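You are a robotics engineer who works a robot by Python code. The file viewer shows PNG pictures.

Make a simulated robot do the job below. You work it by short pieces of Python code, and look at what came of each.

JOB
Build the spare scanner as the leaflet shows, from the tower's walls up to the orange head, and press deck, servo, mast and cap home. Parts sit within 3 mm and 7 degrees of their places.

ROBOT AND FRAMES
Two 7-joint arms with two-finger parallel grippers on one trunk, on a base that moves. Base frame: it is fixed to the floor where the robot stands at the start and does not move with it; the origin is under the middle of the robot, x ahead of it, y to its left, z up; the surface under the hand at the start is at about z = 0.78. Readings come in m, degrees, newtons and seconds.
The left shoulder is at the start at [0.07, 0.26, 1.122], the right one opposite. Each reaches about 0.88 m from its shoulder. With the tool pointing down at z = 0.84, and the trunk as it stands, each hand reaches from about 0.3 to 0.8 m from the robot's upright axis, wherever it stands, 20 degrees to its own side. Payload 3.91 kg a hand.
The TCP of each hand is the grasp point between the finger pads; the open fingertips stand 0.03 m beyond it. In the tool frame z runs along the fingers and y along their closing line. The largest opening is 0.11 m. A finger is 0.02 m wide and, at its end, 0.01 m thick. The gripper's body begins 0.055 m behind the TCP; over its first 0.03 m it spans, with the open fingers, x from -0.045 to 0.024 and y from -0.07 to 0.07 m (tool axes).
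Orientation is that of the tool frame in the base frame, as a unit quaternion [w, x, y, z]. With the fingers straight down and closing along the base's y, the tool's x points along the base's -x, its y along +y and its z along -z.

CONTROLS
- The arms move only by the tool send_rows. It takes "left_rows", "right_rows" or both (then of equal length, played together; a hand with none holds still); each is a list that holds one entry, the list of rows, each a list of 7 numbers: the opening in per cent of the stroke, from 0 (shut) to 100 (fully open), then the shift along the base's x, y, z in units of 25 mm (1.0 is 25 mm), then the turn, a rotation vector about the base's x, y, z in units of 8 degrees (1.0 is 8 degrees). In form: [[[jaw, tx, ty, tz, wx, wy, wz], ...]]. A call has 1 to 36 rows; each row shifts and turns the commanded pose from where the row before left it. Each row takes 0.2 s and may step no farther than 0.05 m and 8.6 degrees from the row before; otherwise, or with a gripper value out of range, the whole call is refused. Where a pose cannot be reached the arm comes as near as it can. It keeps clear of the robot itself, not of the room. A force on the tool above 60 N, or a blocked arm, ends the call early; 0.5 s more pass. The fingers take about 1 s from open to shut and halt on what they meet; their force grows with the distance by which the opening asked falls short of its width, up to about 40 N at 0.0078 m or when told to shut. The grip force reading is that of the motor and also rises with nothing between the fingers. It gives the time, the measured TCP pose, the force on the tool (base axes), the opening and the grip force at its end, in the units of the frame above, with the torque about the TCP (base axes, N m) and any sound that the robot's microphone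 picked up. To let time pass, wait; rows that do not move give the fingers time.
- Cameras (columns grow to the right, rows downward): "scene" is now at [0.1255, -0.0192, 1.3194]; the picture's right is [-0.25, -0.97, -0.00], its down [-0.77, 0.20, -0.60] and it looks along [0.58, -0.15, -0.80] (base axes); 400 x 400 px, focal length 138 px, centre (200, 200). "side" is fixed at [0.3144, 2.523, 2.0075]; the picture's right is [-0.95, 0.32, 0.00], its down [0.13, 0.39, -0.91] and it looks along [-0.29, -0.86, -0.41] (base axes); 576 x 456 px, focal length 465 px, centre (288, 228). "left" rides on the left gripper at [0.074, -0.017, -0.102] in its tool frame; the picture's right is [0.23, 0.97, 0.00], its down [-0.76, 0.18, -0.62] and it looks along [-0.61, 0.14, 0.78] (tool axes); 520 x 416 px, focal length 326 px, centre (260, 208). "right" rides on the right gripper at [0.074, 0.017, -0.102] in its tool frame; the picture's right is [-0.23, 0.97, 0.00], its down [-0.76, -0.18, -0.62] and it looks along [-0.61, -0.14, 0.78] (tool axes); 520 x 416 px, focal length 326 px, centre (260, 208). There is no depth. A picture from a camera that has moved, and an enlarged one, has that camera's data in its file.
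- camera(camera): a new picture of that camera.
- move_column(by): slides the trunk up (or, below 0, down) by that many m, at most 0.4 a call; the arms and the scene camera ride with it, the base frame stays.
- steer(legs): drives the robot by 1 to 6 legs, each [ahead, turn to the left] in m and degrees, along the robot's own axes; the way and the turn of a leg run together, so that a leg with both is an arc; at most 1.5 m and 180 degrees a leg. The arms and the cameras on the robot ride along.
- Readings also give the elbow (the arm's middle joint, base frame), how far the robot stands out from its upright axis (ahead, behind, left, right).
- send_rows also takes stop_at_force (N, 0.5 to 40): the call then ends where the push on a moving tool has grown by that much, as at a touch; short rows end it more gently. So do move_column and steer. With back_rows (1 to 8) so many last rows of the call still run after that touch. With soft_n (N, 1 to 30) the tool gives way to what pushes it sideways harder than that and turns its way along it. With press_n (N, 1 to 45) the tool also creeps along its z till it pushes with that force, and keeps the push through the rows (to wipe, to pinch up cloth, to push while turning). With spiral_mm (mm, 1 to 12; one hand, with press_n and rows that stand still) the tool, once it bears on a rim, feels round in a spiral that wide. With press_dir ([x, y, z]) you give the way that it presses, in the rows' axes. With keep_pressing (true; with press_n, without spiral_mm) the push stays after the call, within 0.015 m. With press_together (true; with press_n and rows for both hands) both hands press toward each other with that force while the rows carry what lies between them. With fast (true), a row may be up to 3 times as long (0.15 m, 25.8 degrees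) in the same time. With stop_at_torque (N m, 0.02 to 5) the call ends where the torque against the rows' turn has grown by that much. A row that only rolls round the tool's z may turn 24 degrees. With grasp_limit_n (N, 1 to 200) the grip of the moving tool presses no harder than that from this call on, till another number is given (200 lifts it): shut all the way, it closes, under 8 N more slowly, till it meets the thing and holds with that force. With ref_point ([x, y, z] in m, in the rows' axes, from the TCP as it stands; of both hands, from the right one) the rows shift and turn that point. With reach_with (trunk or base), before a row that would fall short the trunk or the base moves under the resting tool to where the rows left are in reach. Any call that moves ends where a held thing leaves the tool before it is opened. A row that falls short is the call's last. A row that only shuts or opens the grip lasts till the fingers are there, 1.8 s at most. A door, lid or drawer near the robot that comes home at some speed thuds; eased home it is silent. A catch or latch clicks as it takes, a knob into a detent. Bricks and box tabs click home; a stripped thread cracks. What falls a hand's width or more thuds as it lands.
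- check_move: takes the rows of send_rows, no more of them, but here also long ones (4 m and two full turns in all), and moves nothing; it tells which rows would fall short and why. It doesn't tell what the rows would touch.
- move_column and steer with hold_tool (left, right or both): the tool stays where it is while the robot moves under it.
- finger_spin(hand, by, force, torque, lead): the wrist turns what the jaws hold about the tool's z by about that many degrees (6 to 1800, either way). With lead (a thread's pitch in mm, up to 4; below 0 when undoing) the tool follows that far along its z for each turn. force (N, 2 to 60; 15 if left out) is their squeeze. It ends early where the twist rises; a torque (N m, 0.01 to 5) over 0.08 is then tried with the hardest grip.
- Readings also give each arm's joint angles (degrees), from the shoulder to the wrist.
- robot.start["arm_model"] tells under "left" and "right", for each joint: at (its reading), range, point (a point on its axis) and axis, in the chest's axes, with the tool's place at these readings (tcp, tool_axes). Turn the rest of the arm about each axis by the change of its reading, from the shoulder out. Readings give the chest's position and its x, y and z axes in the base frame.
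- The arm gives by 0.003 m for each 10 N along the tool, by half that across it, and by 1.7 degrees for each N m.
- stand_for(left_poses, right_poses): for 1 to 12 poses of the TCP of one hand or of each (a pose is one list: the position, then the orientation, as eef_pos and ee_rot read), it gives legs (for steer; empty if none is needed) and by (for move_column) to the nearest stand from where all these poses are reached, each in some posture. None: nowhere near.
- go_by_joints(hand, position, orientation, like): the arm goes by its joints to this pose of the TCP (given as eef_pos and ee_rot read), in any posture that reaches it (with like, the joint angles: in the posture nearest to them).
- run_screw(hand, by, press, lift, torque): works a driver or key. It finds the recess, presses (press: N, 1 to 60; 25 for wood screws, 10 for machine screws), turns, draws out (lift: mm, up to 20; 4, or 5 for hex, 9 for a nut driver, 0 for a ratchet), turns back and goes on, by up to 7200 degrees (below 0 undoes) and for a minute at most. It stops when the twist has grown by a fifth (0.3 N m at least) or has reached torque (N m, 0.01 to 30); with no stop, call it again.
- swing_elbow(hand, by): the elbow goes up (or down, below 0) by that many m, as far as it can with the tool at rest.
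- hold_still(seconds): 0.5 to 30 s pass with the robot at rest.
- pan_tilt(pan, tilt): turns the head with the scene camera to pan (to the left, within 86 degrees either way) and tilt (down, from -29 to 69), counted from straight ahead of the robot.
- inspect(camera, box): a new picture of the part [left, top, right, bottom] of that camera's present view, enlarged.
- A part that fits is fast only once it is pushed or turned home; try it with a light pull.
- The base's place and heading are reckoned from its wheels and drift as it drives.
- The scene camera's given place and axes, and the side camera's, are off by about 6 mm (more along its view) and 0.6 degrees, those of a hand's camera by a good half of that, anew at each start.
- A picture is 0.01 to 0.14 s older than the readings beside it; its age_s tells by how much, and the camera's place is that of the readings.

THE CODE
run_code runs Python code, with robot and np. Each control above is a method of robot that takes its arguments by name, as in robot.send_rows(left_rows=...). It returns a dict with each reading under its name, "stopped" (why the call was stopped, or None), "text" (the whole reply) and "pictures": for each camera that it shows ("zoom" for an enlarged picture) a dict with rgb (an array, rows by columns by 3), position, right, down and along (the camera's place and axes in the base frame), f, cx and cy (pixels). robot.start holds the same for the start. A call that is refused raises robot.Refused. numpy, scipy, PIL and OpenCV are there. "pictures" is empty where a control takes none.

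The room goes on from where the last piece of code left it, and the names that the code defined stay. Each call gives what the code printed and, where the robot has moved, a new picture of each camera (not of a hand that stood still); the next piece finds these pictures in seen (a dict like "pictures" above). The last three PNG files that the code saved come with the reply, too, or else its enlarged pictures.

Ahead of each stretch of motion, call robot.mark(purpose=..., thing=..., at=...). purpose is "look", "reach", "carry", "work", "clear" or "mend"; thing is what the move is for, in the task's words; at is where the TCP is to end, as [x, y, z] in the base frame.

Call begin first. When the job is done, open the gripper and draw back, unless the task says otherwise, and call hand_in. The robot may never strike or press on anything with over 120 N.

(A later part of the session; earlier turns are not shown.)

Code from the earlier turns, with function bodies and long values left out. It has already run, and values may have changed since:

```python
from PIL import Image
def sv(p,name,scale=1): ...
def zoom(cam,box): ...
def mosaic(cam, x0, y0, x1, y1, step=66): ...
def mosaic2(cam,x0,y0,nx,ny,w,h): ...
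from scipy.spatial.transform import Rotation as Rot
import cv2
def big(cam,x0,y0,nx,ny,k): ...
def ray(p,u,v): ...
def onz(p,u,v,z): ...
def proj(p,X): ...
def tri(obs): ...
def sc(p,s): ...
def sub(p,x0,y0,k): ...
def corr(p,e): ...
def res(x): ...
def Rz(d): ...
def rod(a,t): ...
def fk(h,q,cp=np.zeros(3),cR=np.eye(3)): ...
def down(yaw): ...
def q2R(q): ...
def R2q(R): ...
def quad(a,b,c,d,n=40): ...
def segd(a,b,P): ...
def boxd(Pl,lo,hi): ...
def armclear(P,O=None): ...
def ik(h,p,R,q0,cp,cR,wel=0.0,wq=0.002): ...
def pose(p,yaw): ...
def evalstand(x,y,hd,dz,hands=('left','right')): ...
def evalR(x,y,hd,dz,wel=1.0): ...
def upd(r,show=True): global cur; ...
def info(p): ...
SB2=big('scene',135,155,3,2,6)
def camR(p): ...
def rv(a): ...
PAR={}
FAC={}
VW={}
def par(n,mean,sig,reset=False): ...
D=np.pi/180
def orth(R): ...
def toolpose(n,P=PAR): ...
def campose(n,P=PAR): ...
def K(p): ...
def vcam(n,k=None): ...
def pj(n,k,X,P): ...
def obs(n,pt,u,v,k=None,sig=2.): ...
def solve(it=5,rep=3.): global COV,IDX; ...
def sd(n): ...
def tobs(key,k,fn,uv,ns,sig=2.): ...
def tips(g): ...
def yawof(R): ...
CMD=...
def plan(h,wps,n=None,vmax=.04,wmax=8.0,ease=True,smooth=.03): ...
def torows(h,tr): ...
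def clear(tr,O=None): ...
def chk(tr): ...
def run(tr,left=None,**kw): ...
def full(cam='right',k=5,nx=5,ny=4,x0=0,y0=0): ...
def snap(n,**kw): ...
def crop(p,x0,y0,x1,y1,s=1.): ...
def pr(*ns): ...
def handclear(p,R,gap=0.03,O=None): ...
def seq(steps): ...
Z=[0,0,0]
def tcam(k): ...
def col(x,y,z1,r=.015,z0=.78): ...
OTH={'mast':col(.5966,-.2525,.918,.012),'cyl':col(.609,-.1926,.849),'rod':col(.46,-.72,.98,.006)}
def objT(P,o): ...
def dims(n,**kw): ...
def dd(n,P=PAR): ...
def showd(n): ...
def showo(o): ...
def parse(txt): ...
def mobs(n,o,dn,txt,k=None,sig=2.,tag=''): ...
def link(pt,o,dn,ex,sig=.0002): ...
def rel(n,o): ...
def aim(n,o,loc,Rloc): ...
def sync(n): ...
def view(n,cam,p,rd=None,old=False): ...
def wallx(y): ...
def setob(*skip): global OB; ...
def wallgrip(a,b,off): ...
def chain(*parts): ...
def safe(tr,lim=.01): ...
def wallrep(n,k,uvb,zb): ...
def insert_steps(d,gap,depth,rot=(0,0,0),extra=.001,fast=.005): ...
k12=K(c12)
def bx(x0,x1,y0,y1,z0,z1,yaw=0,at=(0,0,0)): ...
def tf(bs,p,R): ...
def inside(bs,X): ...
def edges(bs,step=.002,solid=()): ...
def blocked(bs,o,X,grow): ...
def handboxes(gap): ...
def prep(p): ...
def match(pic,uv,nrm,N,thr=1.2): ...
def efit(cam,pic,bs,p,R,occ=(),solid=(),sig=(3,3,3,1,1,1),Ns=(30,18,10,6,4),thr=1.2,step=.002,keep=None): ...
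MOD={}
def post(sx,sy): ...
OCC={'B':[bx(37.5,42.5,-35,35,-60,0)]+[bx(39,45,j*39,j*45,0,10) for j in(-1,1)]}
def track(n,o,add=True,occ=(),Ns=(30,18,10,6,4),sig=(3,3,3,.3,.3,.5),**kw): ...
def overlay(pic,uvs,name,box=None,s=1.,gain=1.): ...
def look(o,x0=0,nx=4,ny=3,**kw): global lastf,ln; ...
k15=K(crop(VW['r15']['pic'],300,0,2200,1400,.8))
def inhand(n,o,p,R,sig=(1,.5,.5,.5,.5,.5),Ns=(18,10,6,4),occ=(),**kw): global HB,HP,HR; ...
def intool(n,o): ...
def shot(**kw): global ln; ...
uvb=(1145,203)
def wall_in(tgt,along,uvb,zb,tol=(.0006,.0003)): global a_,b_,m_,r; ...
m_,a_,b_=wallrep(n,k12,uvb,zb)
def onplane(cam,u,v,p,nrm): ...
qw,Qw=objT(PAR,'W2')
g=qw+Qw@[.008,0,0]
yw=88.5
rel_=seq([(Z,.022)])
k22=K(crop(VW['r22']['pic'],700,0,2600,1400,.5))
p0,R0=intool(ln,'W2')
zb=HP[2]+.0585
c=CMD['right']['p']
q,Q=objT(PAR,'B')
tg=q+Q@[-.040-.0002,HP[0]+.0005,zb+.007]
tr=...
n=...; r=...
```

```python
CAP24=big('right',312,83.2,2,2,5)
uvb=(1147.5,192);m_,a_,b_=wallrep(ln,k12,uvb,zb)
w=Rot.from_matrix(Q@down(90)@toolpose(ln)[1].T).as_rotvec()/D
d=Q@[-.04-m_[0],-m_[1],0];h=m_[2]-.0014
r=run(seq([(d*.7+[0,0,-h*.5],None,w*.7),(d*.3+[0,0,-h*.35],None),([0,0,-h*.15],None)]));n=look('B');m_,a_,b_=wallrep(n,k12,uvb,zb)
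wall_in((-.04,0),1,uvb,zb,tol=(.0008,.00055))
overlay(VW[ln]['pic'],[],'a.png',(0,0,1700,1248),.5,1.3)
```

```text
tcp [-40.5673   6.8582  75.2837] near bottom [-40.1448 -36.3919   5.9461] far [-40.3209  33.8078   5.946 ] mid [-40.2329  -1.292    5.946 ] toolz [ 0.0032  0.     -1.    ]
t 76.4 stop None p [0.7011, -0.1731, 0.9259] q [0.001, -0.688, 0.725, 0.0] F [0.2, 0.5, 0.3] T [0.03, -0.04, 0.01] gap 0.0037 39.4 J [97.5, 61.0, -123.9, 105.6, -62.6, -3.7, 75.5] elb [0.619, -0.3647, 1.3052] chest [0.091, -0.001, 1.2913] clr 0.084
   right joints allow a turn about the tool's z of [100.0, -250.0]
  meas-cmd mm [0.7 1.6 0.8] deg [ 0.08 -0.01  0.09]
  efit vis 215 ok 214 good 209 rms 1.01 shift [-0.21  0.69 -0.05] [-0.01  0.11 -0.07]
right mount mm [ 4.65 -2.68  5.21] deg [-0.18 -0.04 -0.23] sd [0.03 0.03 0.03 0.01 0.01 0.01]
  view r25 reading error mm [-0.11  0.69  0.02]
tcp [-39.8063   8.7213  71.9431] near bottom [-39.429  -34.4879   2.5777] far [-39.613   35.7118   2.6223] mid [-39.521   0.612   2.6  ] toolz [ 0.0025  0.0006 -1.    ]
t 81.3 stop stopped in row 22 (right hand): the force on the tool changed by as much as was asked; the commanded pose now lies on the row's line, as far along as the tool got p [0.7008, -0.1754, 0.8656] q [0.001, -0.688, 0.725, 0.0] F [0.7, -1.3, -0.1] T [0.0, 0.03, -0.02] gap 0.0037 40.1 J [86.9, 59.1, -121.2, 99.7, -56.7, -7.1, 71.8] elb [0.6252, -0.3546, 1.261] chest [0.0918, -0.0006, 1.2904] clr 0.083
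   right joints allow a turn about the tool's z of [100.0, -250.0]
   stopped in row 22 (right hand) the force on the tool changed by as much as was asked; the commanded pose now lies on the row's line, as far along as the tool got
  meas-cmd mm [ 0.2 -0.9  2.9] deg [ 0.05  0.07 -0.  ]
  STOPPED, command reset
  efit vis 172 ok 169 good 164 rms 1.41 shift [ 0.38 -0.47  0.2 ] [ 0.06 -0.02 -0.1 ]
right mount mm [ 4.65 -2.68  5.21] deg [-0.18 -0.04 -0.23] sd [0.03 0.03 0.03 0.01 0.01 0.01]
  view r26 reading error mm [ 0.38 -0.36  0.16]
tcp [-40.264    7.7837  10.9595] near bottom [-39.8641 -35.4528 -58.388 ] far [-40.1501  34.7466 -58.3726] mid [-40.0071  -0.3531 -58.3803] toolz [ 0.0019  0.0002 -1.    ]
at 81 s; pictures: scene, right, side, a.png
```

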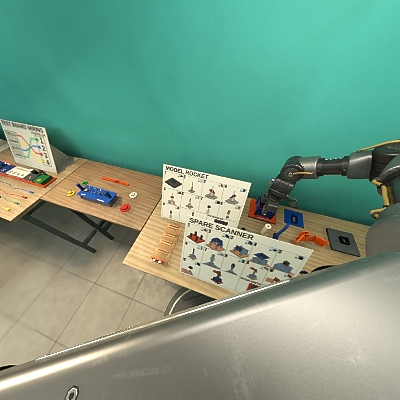

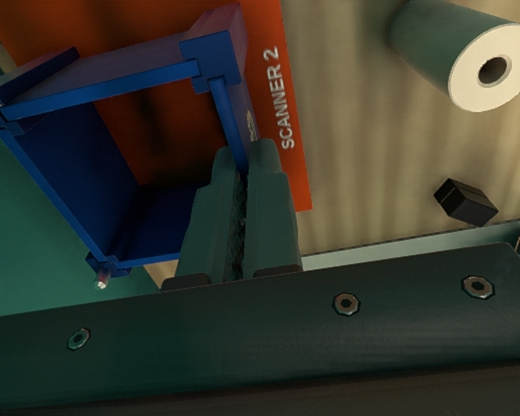

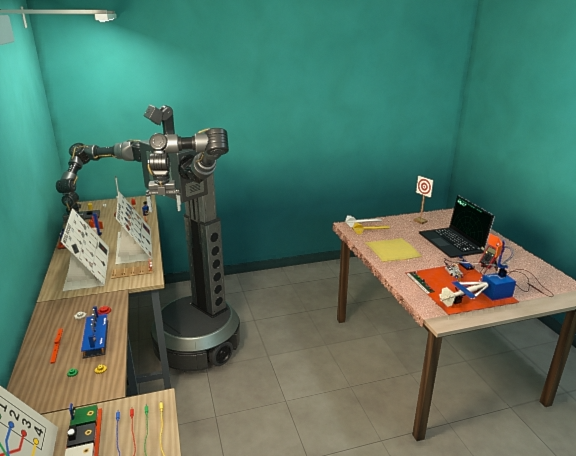

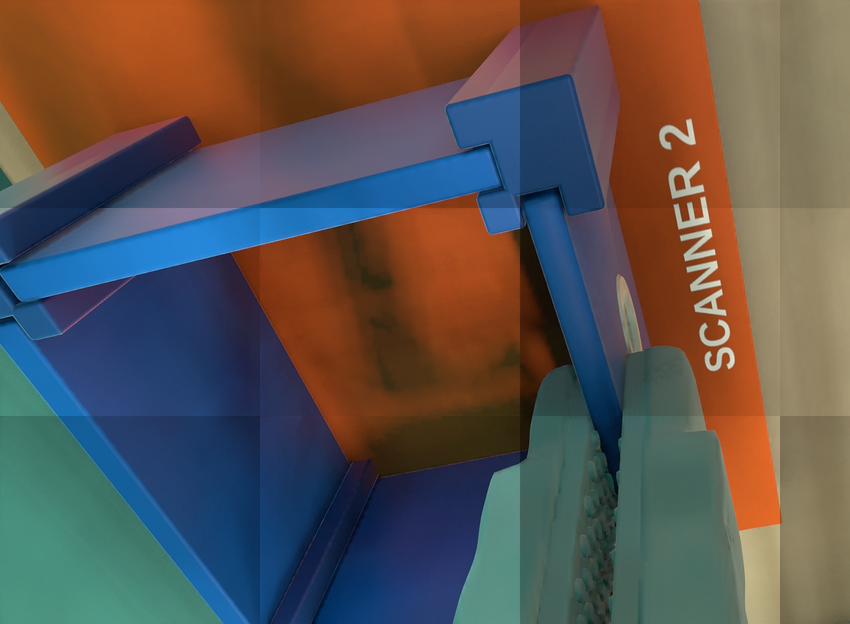

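```python
CAP26=big('right',312,83.2,2,2,5)
ca=crop(VW['r18']['pic'],0,200,900,1250);cb=crop(VW['r21']['pic'],0,198,900,1248)
im=np.hstack([ca['rgb'],cb['rgb']]);Image.fromarray((255*(im/255.)**.75).astype(np.uint8)).save('a.png')
```

```text
at 81 s; pictures: a.png
```

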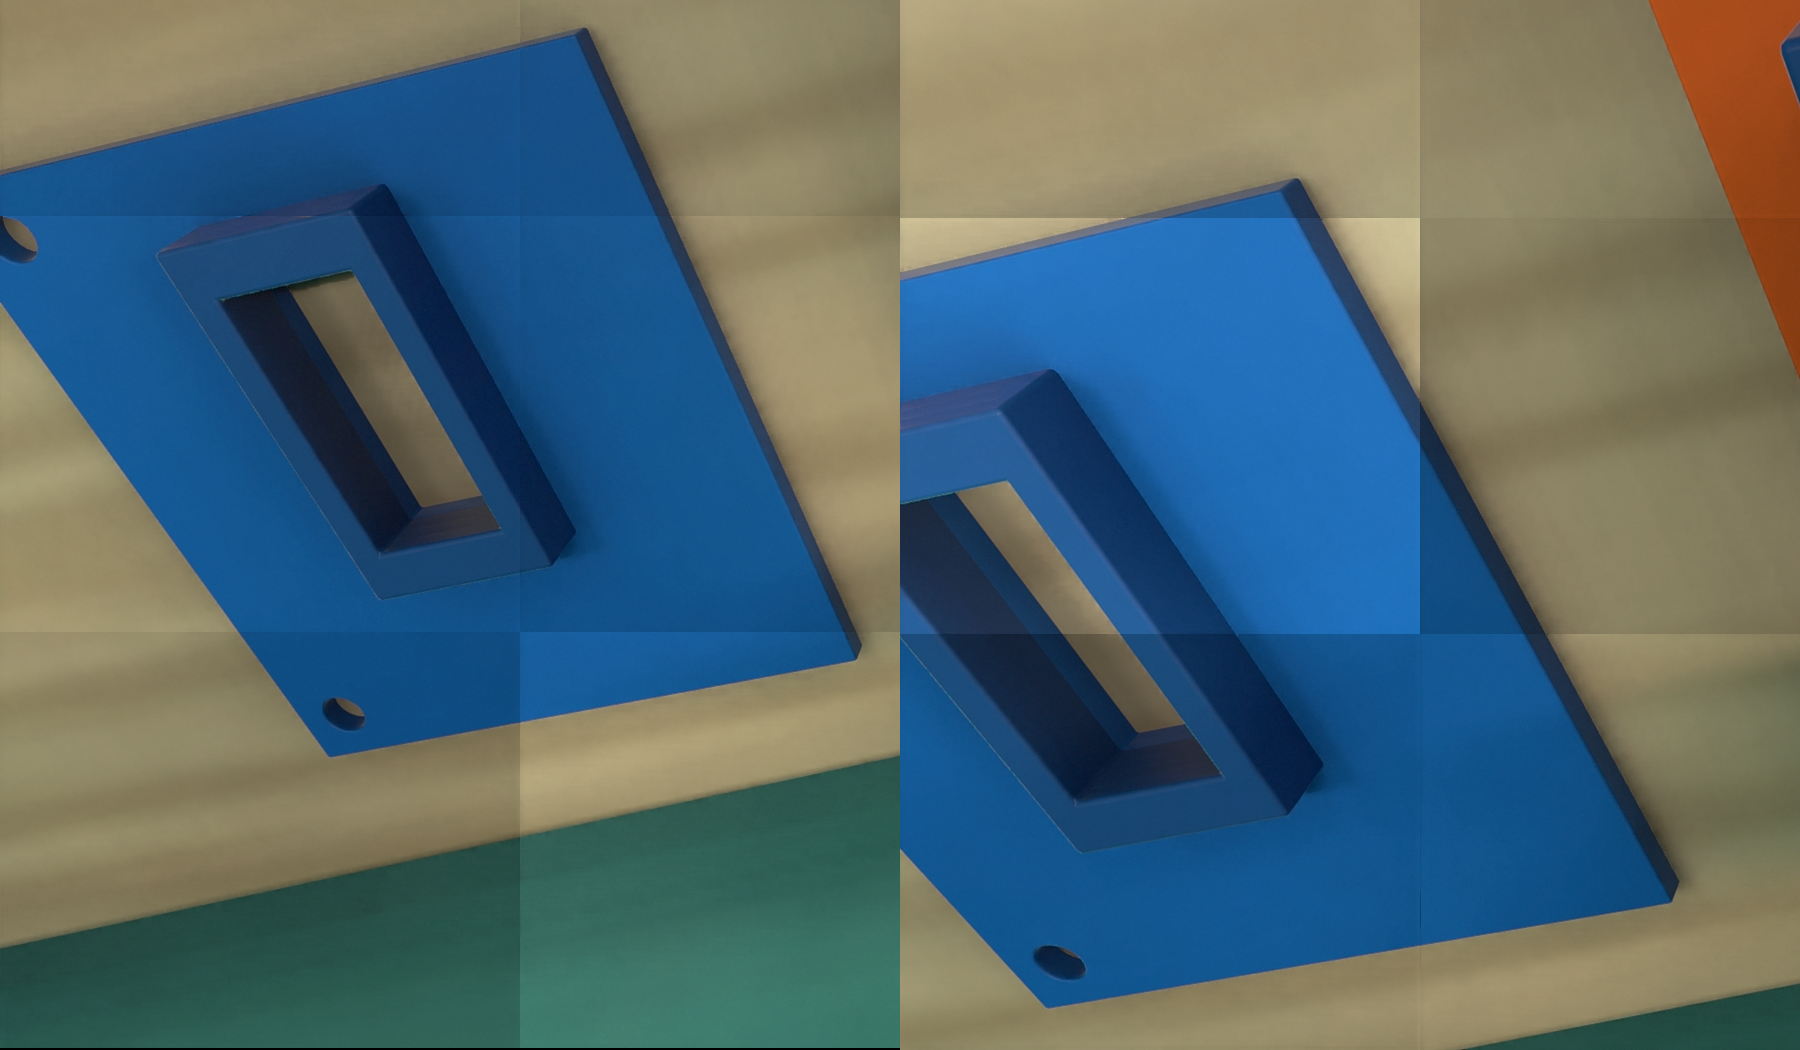

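```python
par('DK',[.744,-.359,.78,-94*D,0,0],[1,1,1,1,.05*D,.05*D])
dims('dD',S=(50,.1),t=(4,1),u=(15.5,2),v=(28.5,2),c=(-10,2),H=(16,3),i=(10.5,2),j=(20.5,2),p=(42,.05))
mobs('r18','DK','dD','''-S,-S,t:575,33;-S,-S,0:586,27;-S,S,t:856,659;-S,S,0:862,646;S,S,t:330,757;p,p,t:344,713.5;u,c-v,H:155,255;-u,c-v,H:353,209;-u,c+v,H:553,565;u,c+v,H:381,601;-u,c-v,t:384,182;-u,c+v,t:576,531;i,c-j,H:218,299;-i,c-j,H:353,269;-i,c+j,H:502,530;i,c+j,H:380,556;i,c+j,0:423,507''',K(ca))
mobs('r21','DK','dD','''-S,-S,t:382,189;-S,-S,0:398,177;-S,S,t:772,902;-S,S,0:780,881;S,S,t:147,1009;p,p,t:160,962.5;-u,c-v,H:99,410;-u,c+v,H:389,815;u,c+v,H:181,854;-u,c-v,t:153,368;-u,c+v,t:424,764;-i,c-j,H:108,480;-i,c+j,H:324,777;i,c+j,H:174,806;i,c+j,0:239,733''',K(cb))
for pt,ex in dict(dk_fl='-S,-S,t',dk_bl='-S,S,t',dk_br='S,S,t',dk_fr='S,-S,t',deckhole='p,p,t').items():link(pt,'DK','dD',ex)
solve();showo('DK');showd('dD');pr('headsock','wing','mast','sensl','sensr')
qd,Qd=objT(PAR,'DK');vc=vcam('r21',K(cb));print([(np.linalg.norm(onz(vc,u,v,qd[2]+.004)-onz(vc,160,962.5,qd[2]+.004))*1e3).round(2) for u,v in[(133,957),(187,968),(152,945),(168,980)]])
```

```text
right mount mm [ 4.65 -2.68  5.21] deg [-0.18 -0.04 -0.23] sd [0.03 0.03 0.03 0.01 0.01 0.01]
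DK [ 0.7449 -0.3598  0.779 ] yaw,tilt [-94.04  -0.01   0.01] sd [0.23 0.31 0.45 0.07 0.05 0.05]
dD {'S': (49.9, 0.07), 't': (4.48, 0.22), 'u': (14.79, 0.1), 'v': (27.8, 0.09), 'c': (-9.95, 0.1), 'H': (15.5, 0.22), 'i': (10.41, 0.11), 'j': (20.48, 0.09), 'p': (42.0, 0.05)}
headsock [ 0.6426 -0.3914  0.8192] [1.2 0.9 1.8]
wing [ 0.6095 -0.4777  0.8317] [1.6 1.6 2.5]
mast [ 0.5968 -0.2533  0.9185] [0.9 0.5 1.2]
sensl [0.3202 0.3096 0.8308] [0.4 0.6 0.8]
sensr [0.3187 0.2537 0.8307] [0.4 0.4 0.9]
[np.float64(3.62), np.float64(3.64), np.float64(3.47), np.float64(3.53)]
at 81 s; pictures: none, as the robot has not moved
```

```python
def ring(xo,y0,y1,xi,yi0,yi1,z0,z1):
    return [bx(xi,xo,y0,y1,z0,z1),bx(-xi,-xo,y0,y1,z0,z1),bx(-xi,xi,y0,yi0,z0,z1),bx(-xi,xi,yi1,y1,z0,z1)]
MOD['DK']=ring(49.9,-49.9,49.9,10.4,-30.45,10.5,0,4.2)+ring(14.8,-37.8,17.85,10.4,-30.45,10.5,4.2,15.4)
OCC['B'].append(bx(-37.5,-42.5,-35,35,-60,0));HELD=None;HB=[]
q,Q=objT(PAR,'B')
OTH['tower']=np.array([q+Q@[x,y,0] for x in np.linspace(-.048,.048,13) for y in np.linspace(-.048,.048,13)]+[q+Q@[.042,s_*.042,.01] for s_ in(-1,1)])
OTH['head']=np.array([[x,y,.832] for x in np.linspace(.57,.65,9) for y in np.linspace(-.48,-.33,16)])
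c=CMD['right']['p'];g=qd+Qd@[0,-.003,.0045+.0025+.03];Rg=Qd@down(90);print(g,yawof(Rg))
rel_=seq([(Z,.022)])
tr=chain(lambda:rel_,lambda:plan('right',[(c+[0,0,.065],None,None),([.725,-.28,.935],down(35),.04),(g+[0,0,.075],Rg,.048),(g,None,None)]))
setob();print('tower',clear(tr[4:],OTH['tower']) if False else [round(handclear(t[0],t[1],t[2]*.0011,OTH['tower'])['fing'],3) for t in tr]);setob('tower')
if safe(tr):
    robot.mark(purpose='clear',thing="tower's front wall",at=c.tolist());run(tr[:1])
    robot.mark(purpose='reach',thing="deck",at=g.tolist());r=run(tr[1:])
    n=look('DK',x0=0,nx=4,ny=3);print(rel(n,'DK'))
    overlay(VW[n]['pic'],[f['uv'] for f in lastf],'a.png',(400,0,2080,1248),.6,1.2)
```

```text
[ 0.7419 -0.3596  0.816 ] -4.043251523060262
tower [np.float64(0.0), np.float64(0.0), np.float64(0.027), np.float64(0.046), np.float64(0.047), np.float64(0.048), np.float64(0.048), np.float64(0.049), np.float64(0.05), np.float64(0.05), np.float64(0.049), np.float64(0.052), np.float64(0.06), np.float64(0.072), np.float64(0.083), np.float64(0.086), np.float64(0.086), np.float64(0.086)]
18 rows {'fing': (0.05, [0.7, -0.18, 0.88]), 'body': (0.046, [0.73, -0.28, 0.93]), 'cam': (0.059, [0.7, -0.18, 0.87])} every row is in reach
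t 82.0 stop None p [0.6996, -0.1727, 0.8652] q [0.001, -0.688, 0.725, 0.0] F [0.1, -0.5, -0.5] T [-0.01, -0.01, 0.0] gap 0.0215 0.1 J [86.9, 59.0, -121.2, 99.7, -56.7, -7.1, 72.0] elb [0.6244, -0.3512, 1.2625] chest [0.0919, -0.0002, 1.2904] clr 0.082
   left_mean force [-0.01, 0.08, -0.19]
   right_mean force [-0.04, -0.8, 0.2]
   right joints allow a turn about the tool's z of [100.0, -250.0]
  meas-cmd mm [-0.9  2.3 -0.1] deg [ 0.07  0.04 -0.07]
t 85.9 stop None p [0.743, -0.3588, 0.817] q [-0.002, 0.035, 0.999, 0.002] F [0.7, -0.6, 0.0] T [-0.02, 0.0, 0.01] gap 0.0467 0.4 J [76.4, 70.9, -120.7, 76.1, -46.5, 5.5, 132.4] elb [0.5785, -0.4211, 1.2431] chest [0.0919, -0.0006, 1.2905] clr 0.061
   right joints allow a turn about the tool's z of [40.0, -310.0]
  meas-cmd mm [1.1 0.8 1. ] deg [0.25 0.21 0.03]
  efit vis 276 ok 46 good 45 rms 0.71 shift [ 0.16 -2.47 -4.44] [-0.02  0.07  0.11]
right mount mm [ 4.65 -2.68  5.21] deg [-0.18 -0.04 -0.23] sd [0.03 0.03 0.03 0.01 0.01 0.01]
  view r27 reading error mm [-0.25 -1.43 -2.51]
(array([-0.0032, -0.0025,  0.0423]), array([[-0.0012, -1.    , -0.0053],
       [-1.    ,  0.0012, -0.0016],
       [ 0.0016,  0.0053, -1.    ]]))
at 86 s; pictures: scene, right, side, a.png
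```

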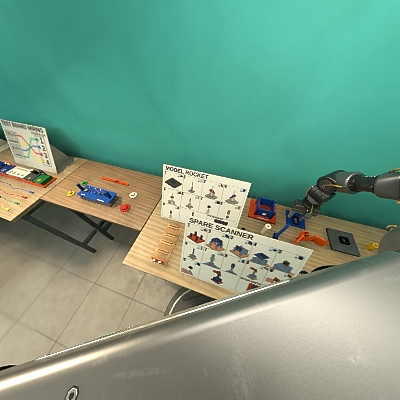

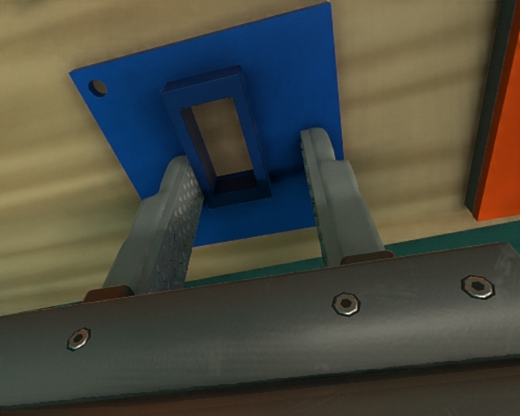

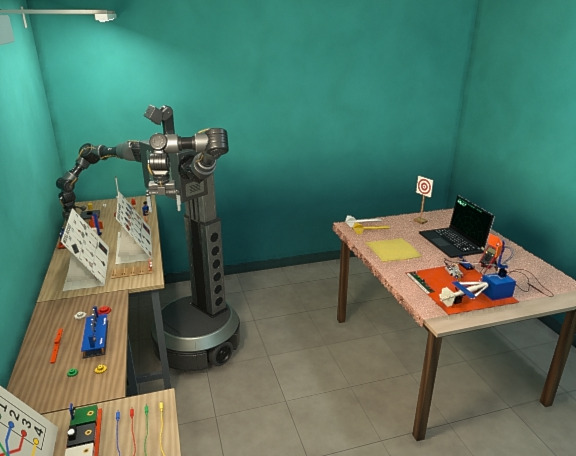

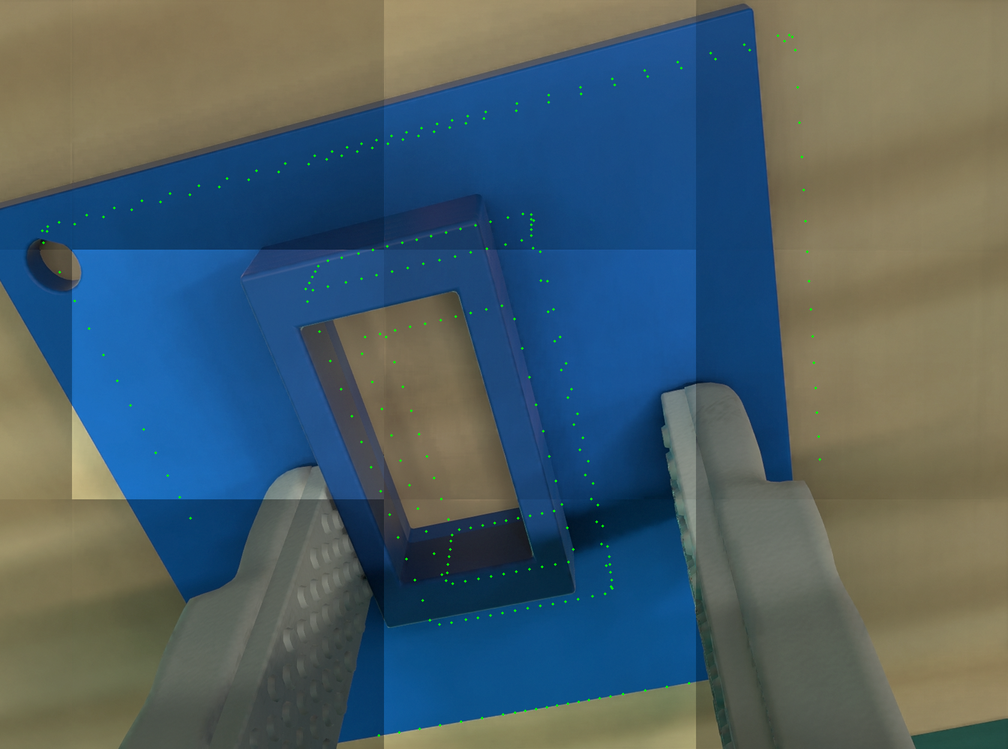

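```python
del FAC[('r27','DKe')];PAR['v_r27'][:]=0;solve();showo('DK');showo('B')
pic=snap('r27');vc=vcam('r27');qd,Qd=objT(PAR,'DK');q,Q=objT(PAR,'B')
print(info(pic),VW['r27']['p'],cur['robot x, y, heading'],cur['chest axes'])
overlay(pic,[proj(vc,edges(MOD['DK'])[0]@Qd.T+qd),proj(vc,edges(MOD['B'])[0]@Q.T+q)],'a.png',(200,0,2600,1400),.7,1.2)
```

```text
right mount mm [ 4.65 -2.68  5.21] deg [-0.18 -0.04 -0.23] sd [0.03 0.03 0.03 0.01 0.01 0.01]
DK [ 0.7449 -0.3598  0.779 ] yaw,tilt [-94.04  -0.01   0.01] sd [0.23 0.31 0.45 0.07 0.05 0.05]
B [ 0.7403 -0.185   0.8544] yaw,tilt [-3.16  0.   -0.02] sd [0.15 0.15 0.16 0.02 0.02 0.02]
{'position': array([ 0.67  , -0.3371,  0.9192]), 'right': array([0.2951, 0.9554, 0.0036]), 'down': array([ 0.7493, -0.2337,  0.6196]), 'along': array([ 0.5928, -0.1802, -0.7849]), 'f': 1630.1, 'cx': 1300.0, 'cy': 1040.0, 'age_s': 0.036} [ 0.7427 -0.3589  0.817 ] [0.0934, -0.0025, 29.9] [[0.8673, 0.4978, 0.0], [-0.4978, 0.8673, 0.0002], [0.0001, -0.0002, 1.0]]
at 86 s; pictures: a.png
```

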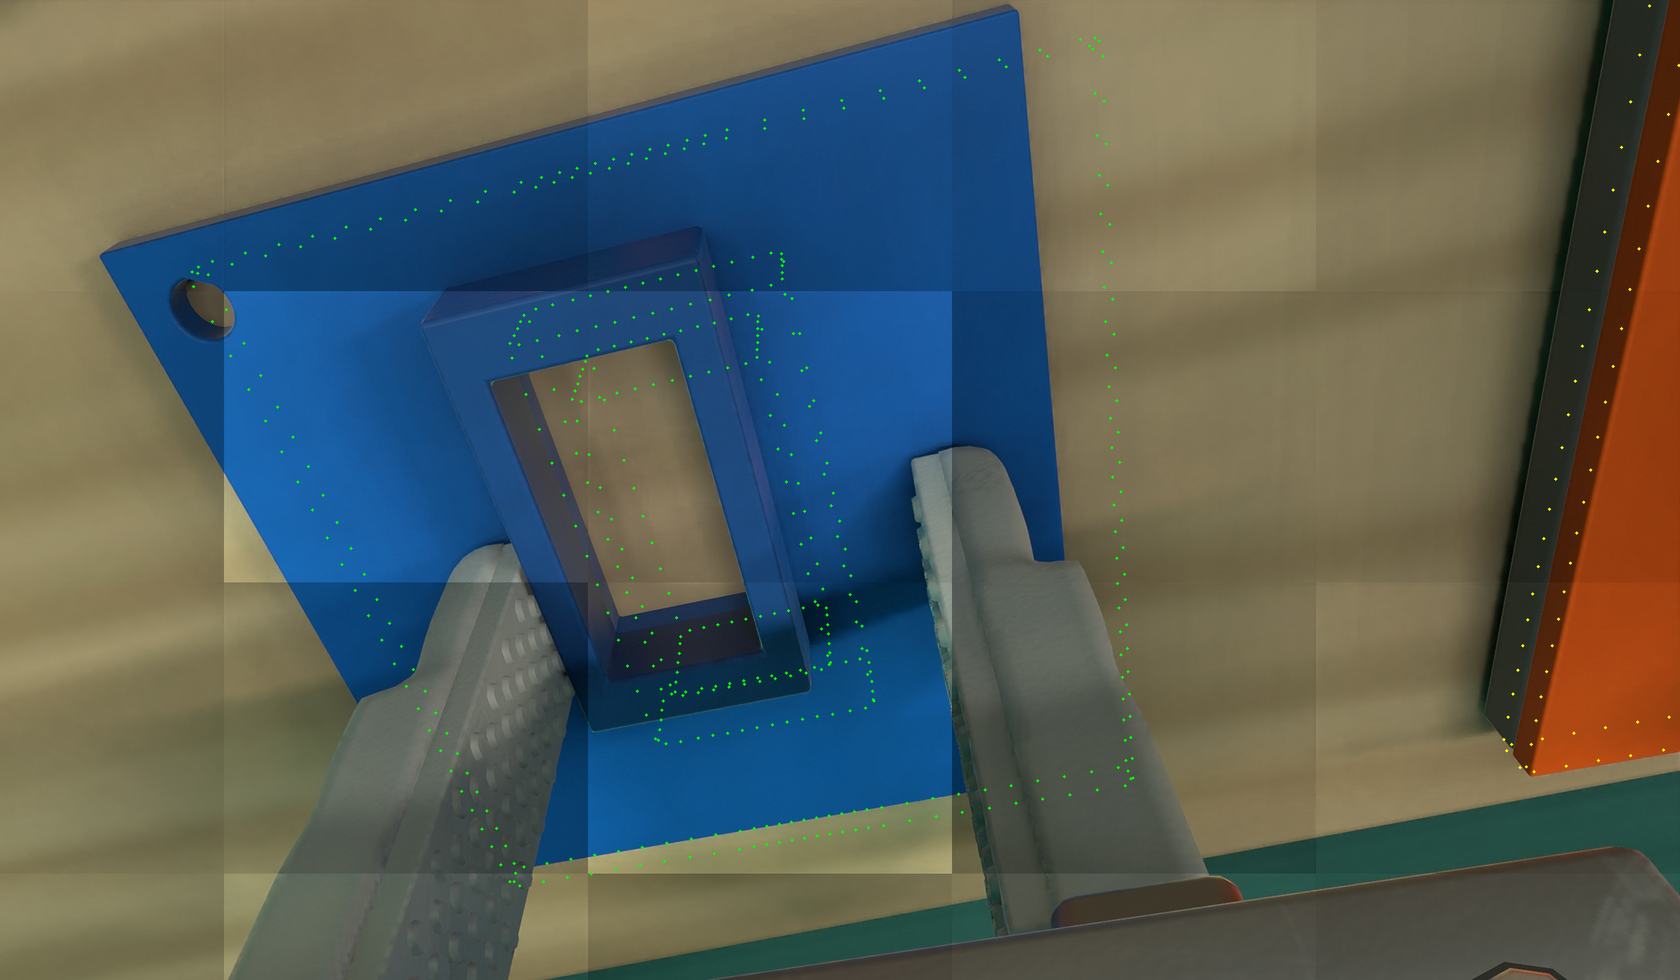

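```python
def newobj(o,src,p,R,sig=(.05,.05,.05,20*D,.3*D,.3*D)):
    yaw=np.arctan2(R[1,0],R[0,0]);w=Rot.from_matrix(R@Rz(yaw/D).T).as_rotvec()
    par(o,np.r_[p,yaw,w[:2]],sig,True)
    if src:MOD[o]=MOD[src]
kk=K(crop(pic,200,0,2600,1400,.7));h_=onz(vcam('r27',kk),202,309,qd[2]+.0042);sh=h_-(qd+Qd@[.042,-.042,.0042]);print(sh)
newobj('DK2','DK',qd+sh,Qd,(.05,.05,.0004,20*D,.05*D,.05*D))
f=track('r27','DK2',sig=(3,3,2,.3,.3,2));fb=track('r27','B',Ns=(14,8,5,4));solve();showo('DK2');print(rel('r27','DK2'),PAR['v_r27'])
SB3=big('scene',135,155,3,2,6)
df=np.abs(cv2.GaussianBlur(SB3['rgb'],(0,0),1).astype(int)-cv2.GaussianBlur(SB2['rgb'],(0,0),1).astype(int)).sum(2)
Image.fromarray(np.clip(df*2,0,255).astype(np.uint8)).save('a.png')
```

```text
[-0.0048 -0.008  -0.    ]
  efit vis 271 ok 265 good 260 rms 0.95 shift [-0.3   0.74  0.63] [-0.28 -0.    0.23]
  efit vis 43 ok 43 good 43 rms 1.08 shift [ 1.08  1.29 -0.79] [ 0.12 -0.   -0.04]
right mount mm [ 4.65 -2.68  5.21] deg [-0.18 -0.04 -0.23] sd [0.03 0.03 0.03 0.01 0.01 0.01]
DK2 [ 0.7398 -0.3678  0.7793] yaw,tilt [-93.77  -0.05   0.  ] sd [0.41 0.24 0.29 0.07 0.05 0.05]
(array([-0.0083,  0.0024,  0.0374]), array([[-0.0046, -1.    , -0.0059],
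       [-1.    ,  0.0047, -0.0037],
       [ 0.0037,  0.0058, -1.    ]])) [ 0.     -0.0008 -0.0003  0.0008 -0.0001  0.0003]
at 86 s; pictures: a.png
```

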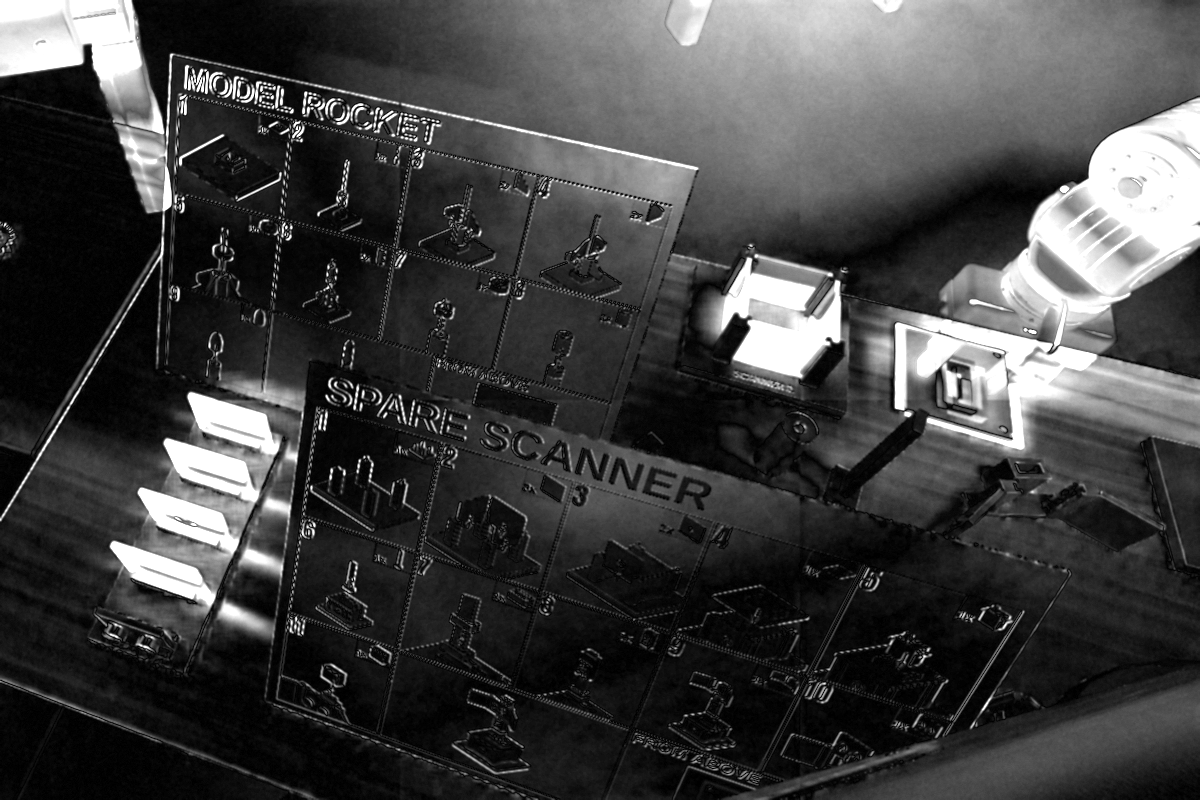

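```python
sync('r27');p,R=aim('r27','DK2',[0,-.002,.0364],down(90))
robot.mark(purpose='reach',thing="deck",at=p.tolist())
r=run(plan('right',[(p,R,None)],n=3));n=look('DK2');t_,Q_=rel(n,'DK2');print(t_*1e3)
if abs(t_[0])<.002 and t_[2]>.0345:
    p0,R0=intool(n,'DK2');qd,Qd=objT(PAR,'DK2')
    r=run(seq([(Qd@[-t_[0],0,0],.038),(Z,.032),(Z,0)]))
    n=shot(nx=4,ny=3);f=inhand(n,'DK',p0*[1,0,1],R0,sig=(2,2,2,1,1,1),Ns=(24,14,8,5,4));print(p0)
    overlay(VW[n]['pic'],[f['uv']],'a.png',(300,0,2080,1248),.5,1.2)
```

```text
shift mm [-4.96 -7.97 -1.03] turn [-0.35 -0.19  0.27]
t 86.8 stop None p [0.738, -0.3665, 0.8148] q [0.0, 0.035, 0.999, -0.001] F [0.5, -0.3, 1.0] T [-0.02, -0.01, -0.03] gap 0.0466 0.0 J [76.1, 71.8, -120.7, 76.6, -46.3, 4.8, 132.0] elb [0.5735, -0.4267, 1.2376] chest [0.092, -0.0004, 1.2905] clr 0.065
   right joints allow a turn about the tool's z of [40.0, -310.0]
  meas-cmd mm [ 0.2  1.1 -0.9] deg [-0.07  0.   -0.24]
  efit vis 276 ok 55 good 54 rms 0.94 shift [ 0.89 -2.53 -5.22] [0.03 0.14 0.02]
right mount mm [ 4.65 -2.68  5.21] deg [-0.19 -0.04 -0.23] sd [0.03 0.03 0.03 0.01 0.01 0.01]
  view r28 reading error mm [ 0.35 -2.52 -4.2 ]
[-3.5458 -2.7484 40.9483]
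at 87 s; pictures: scene, right, side, 591_zoom.png, 592_zoom.png, 593_zoom.png
```

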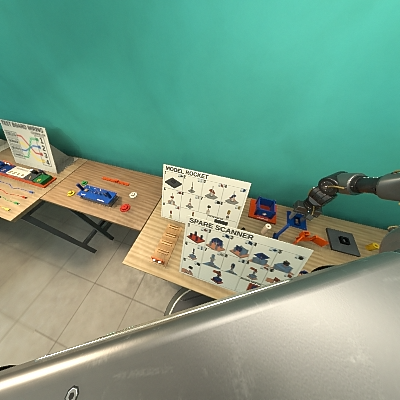

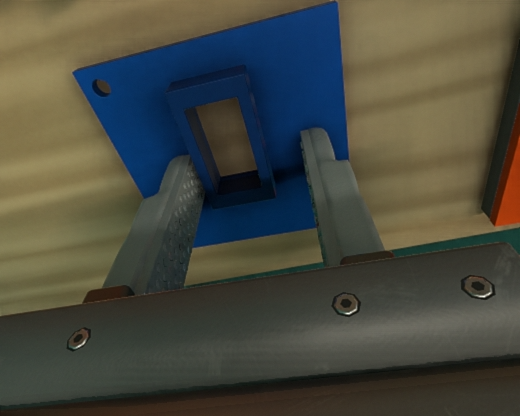

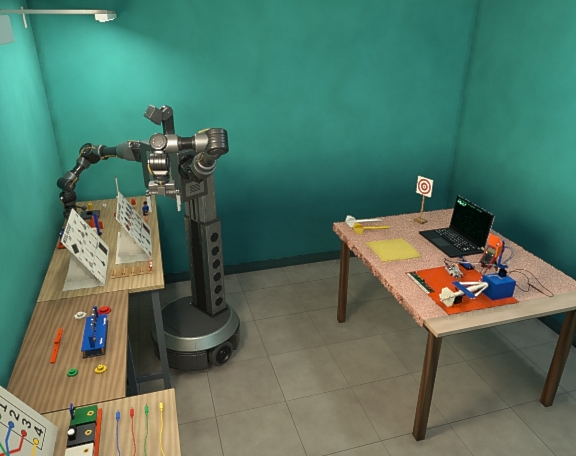

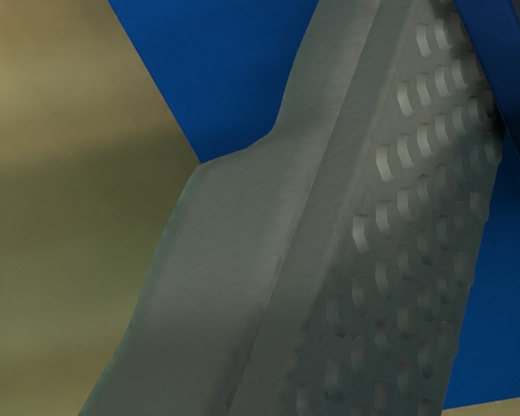

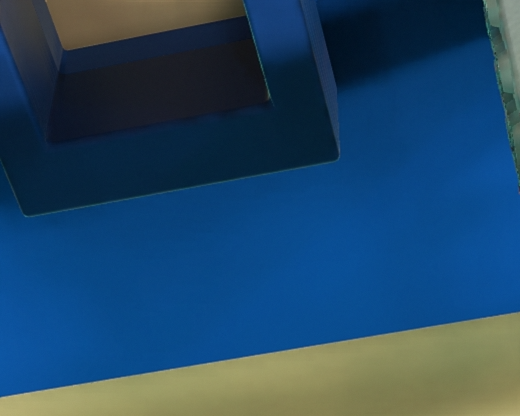

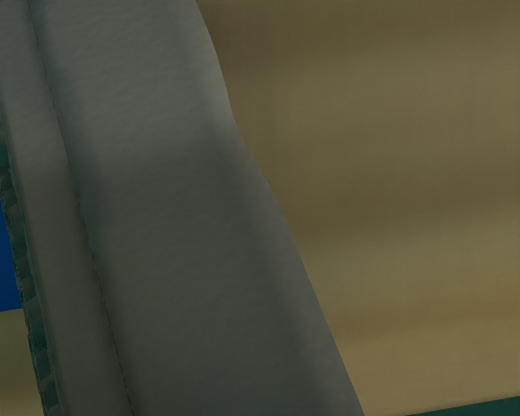

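```python
del FAC[('r28','DK2e')];PAR['v_r28'][:]=0;solve()
pic=snap('r28');fb=track('r28','B',Ns=(20,12,8,5,4));solve()
p0,R0=intool('r27','DK2');print(p0*1e3)
f=inhand('r28','DK',p0+[0,.0015,0],R0,sig=(3,3,3,3,3,3),Ns=(30,18,10,6,4));HB=[]
pt,Rt=toolpose('r28');print(pt,pt+Rt@HP,Rt@HR)
za=zoom('scene',[275,195,325,245]);zb_=zoom('side',[45,175,45+76,175+60]);print(info(zb_))
im=Image.new('RGB',(1810,800));im.paste(Image.fromarray(za['rgb']).resize((800,800),Image.LANCZOS),(0,0));im.paste(Image.fromarray(zb_['rgb']).resize((1010,800),Image.LANCZOS),(800,0));im.save('a.png')
overlay(pic,[f['uv']],'b.png',(700,300,1900,1200),.9,1.5)
```

```text
right mount mm [ 4.65 -2.68  5.21] deg [-0.18 -0.04 -0.23] sd [0.03 0.03 0.03 0.01 0.01 0.01]
  efit vis 22 ok 16 good 13 rms 0.14 shift [0.05 0.81 0.2 ] [ 0.02  0.   -0.01]
right mount mm [ 4.65 -2.68  5.21] deg [-0.18 -0.04 -0.23] sd [0.03 0.03 0.03 0.01 0.01 0.01]
[ 2.2486 -8.509  37.3974]
  efit vis 273 ok 270 good 263 rms 1.00 shift [ 0.01  0.48 -1.08] [-0.15  0.19  0.05]
  in hand [ 2.2616 -6.5289 36.3129] [[-0.0037, -1.0, 0.0003], [-1.0, 0.0037, 0.0032], [-0.0032, -0.0003, -1.0]]
[ 0.7382 -0.367   0.8149] [ 0.7355 -0.3735  0.7786] [[-0.0669  0.9978 -0.0007]
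 [-0.9977 -0.0669  0.0073]
 [ 0.0072  0.0012  1.    ]]
{'position': array([0.3144, 2.523 , 2.0075]), 'right': array([-0.9478,  0.319 ,  0.    ]), 'down': array([ 0.1322,  0.3928, -0.9101]), 'along': array([-0.2903, -0.8625, -0.4144]), 'f': 3522.0, 'cx': 1841.7, 'cy': 402.3, 'age_s': 0.04}
at 87 s; pictures: a.png, b.png
```

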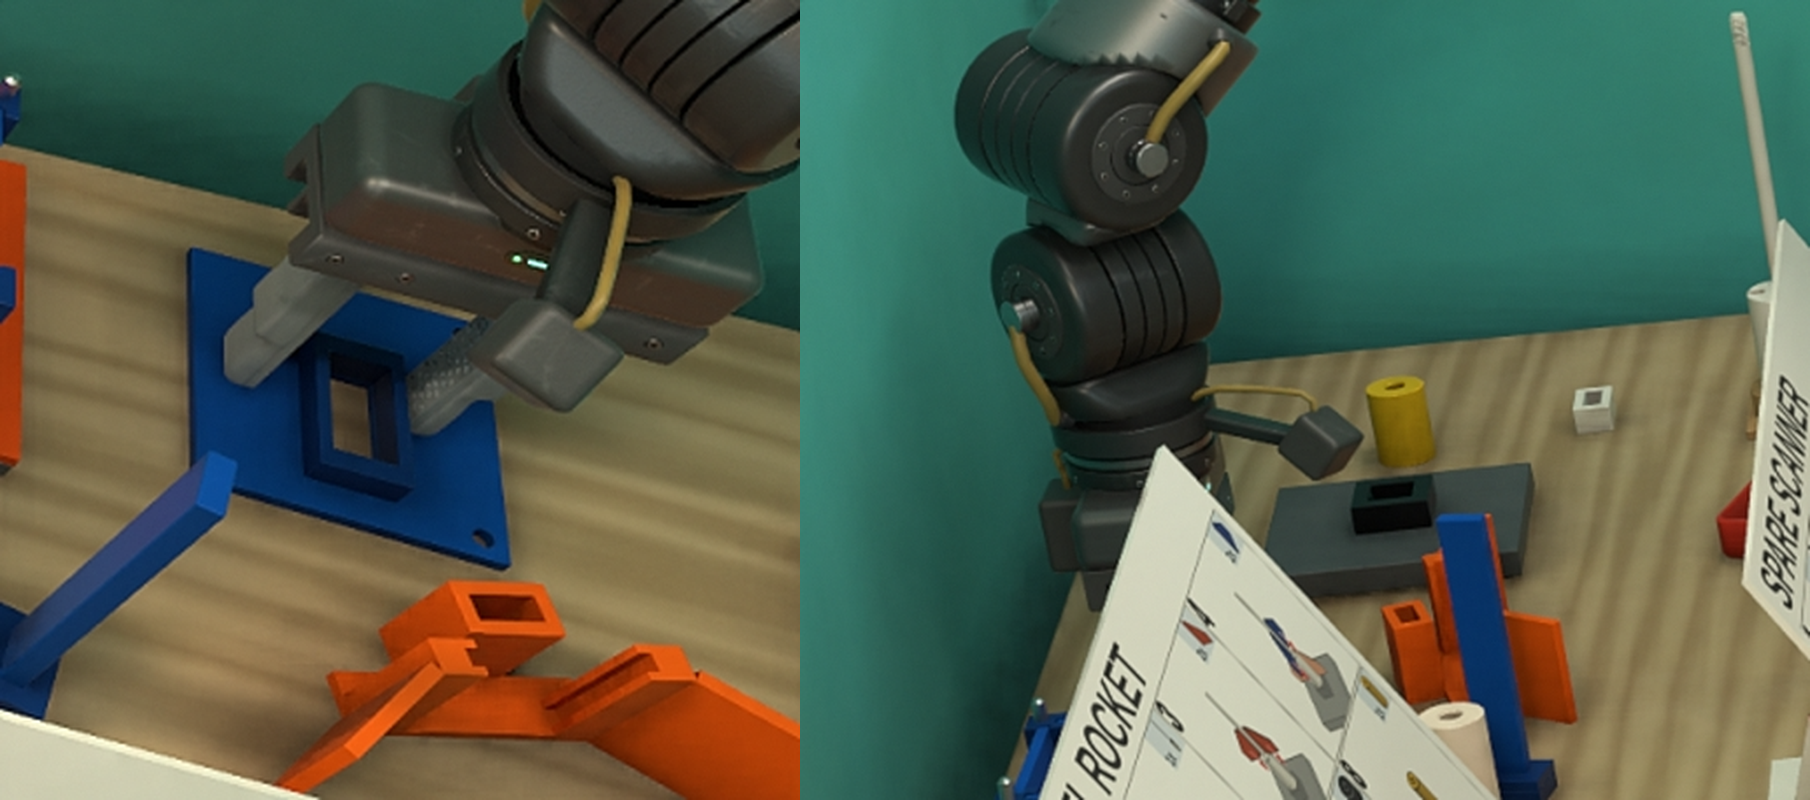

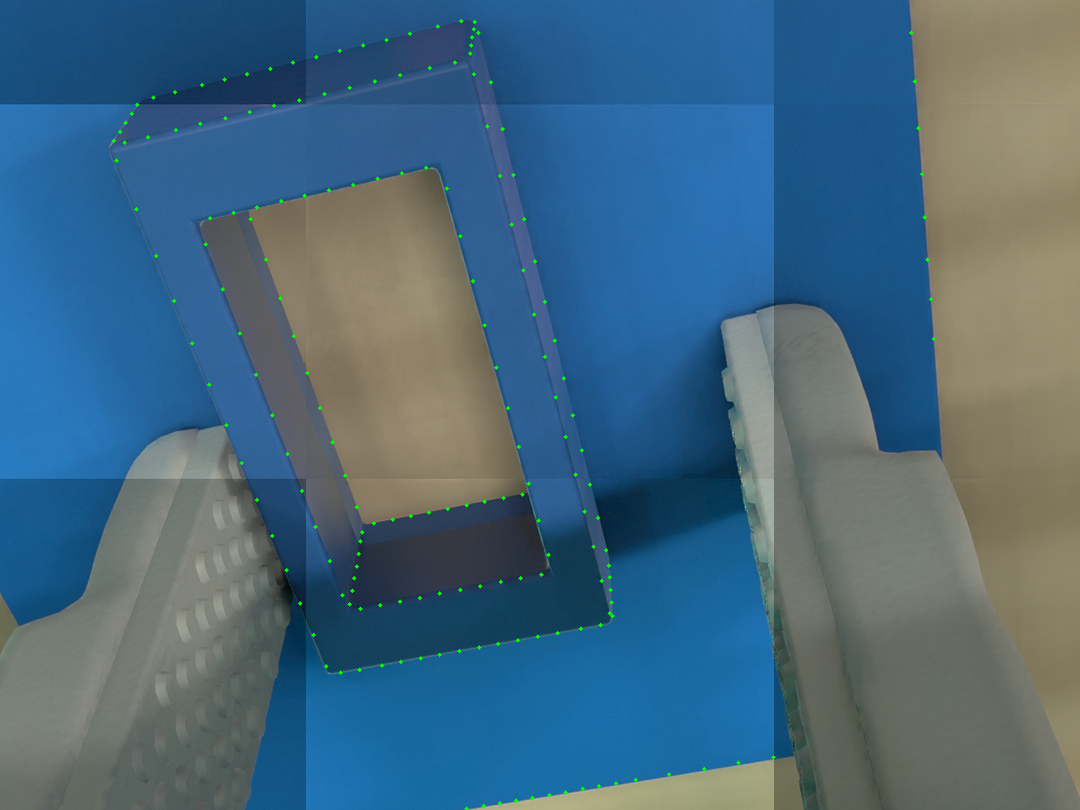

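```python
sync('r28');pt,Rt=toolpose('r28');d=Rt@[0,HP[1],0];p0,R0=HP*[1,0,1]+[0,0,.002],HR
tr=seq([([0,0,.0024],None),(d*.5,None),(d*.5,.04),(Z,.034),(Z,0)])
robot.mark(purpose='reach',thing="deck",at=tr[-1][0].tolist())
r=run(tr)
n=shot(nx=4,ny=3);f=inhand(n,'DK',p0,R0,sig=(2,2,2,1,1,1),Ns=(30,18,10,6,4))
overlay(VW[n]['pic'],[f['uv']],'a.png',(300,0,2080,1248),.5,1.2)
```

```text
t 88.7 stop None p [0.7362, -0.3729, 0.8167] q [-0.001, 0.035, 0.999, -0.001] F [-0.3, -0.3, 0.4] T [0.02, 0.08, 0.02] gap 0.0292 39.8 J [76.1, 72.4, -120.6, 76.3, -46.4, 5.2, 131.1] elb [0.5712, -0.4307, 1.2422] chest [0.0919, -0.0004, 1.2905] clr 0.065
   left_mean force [-0.31, 0.11, -0.09]
   right_mean force [-0.17, -0.16, 0.68]
   right joints allow a turn about the tool's z of [40.0, -310.0]
  meas-cmd mm [-1.5  0.6 -0.6] deg [0.12 0.15 0.04]
  efit vis 252 ok 250 good 249 rms 0.87 shift [-0.45 -0.05 -0.54] [-0.1  -0.05  0.16]
  in hand [ 1.8137 -0.0514 37.7757] [[-0.001, -1.0, 0.0012], [-1.0, 0.001, 0.0015], [-0.0015, -0.0012, -1.0]]
at 89 s; pictures: scene, right, side, a.png
```

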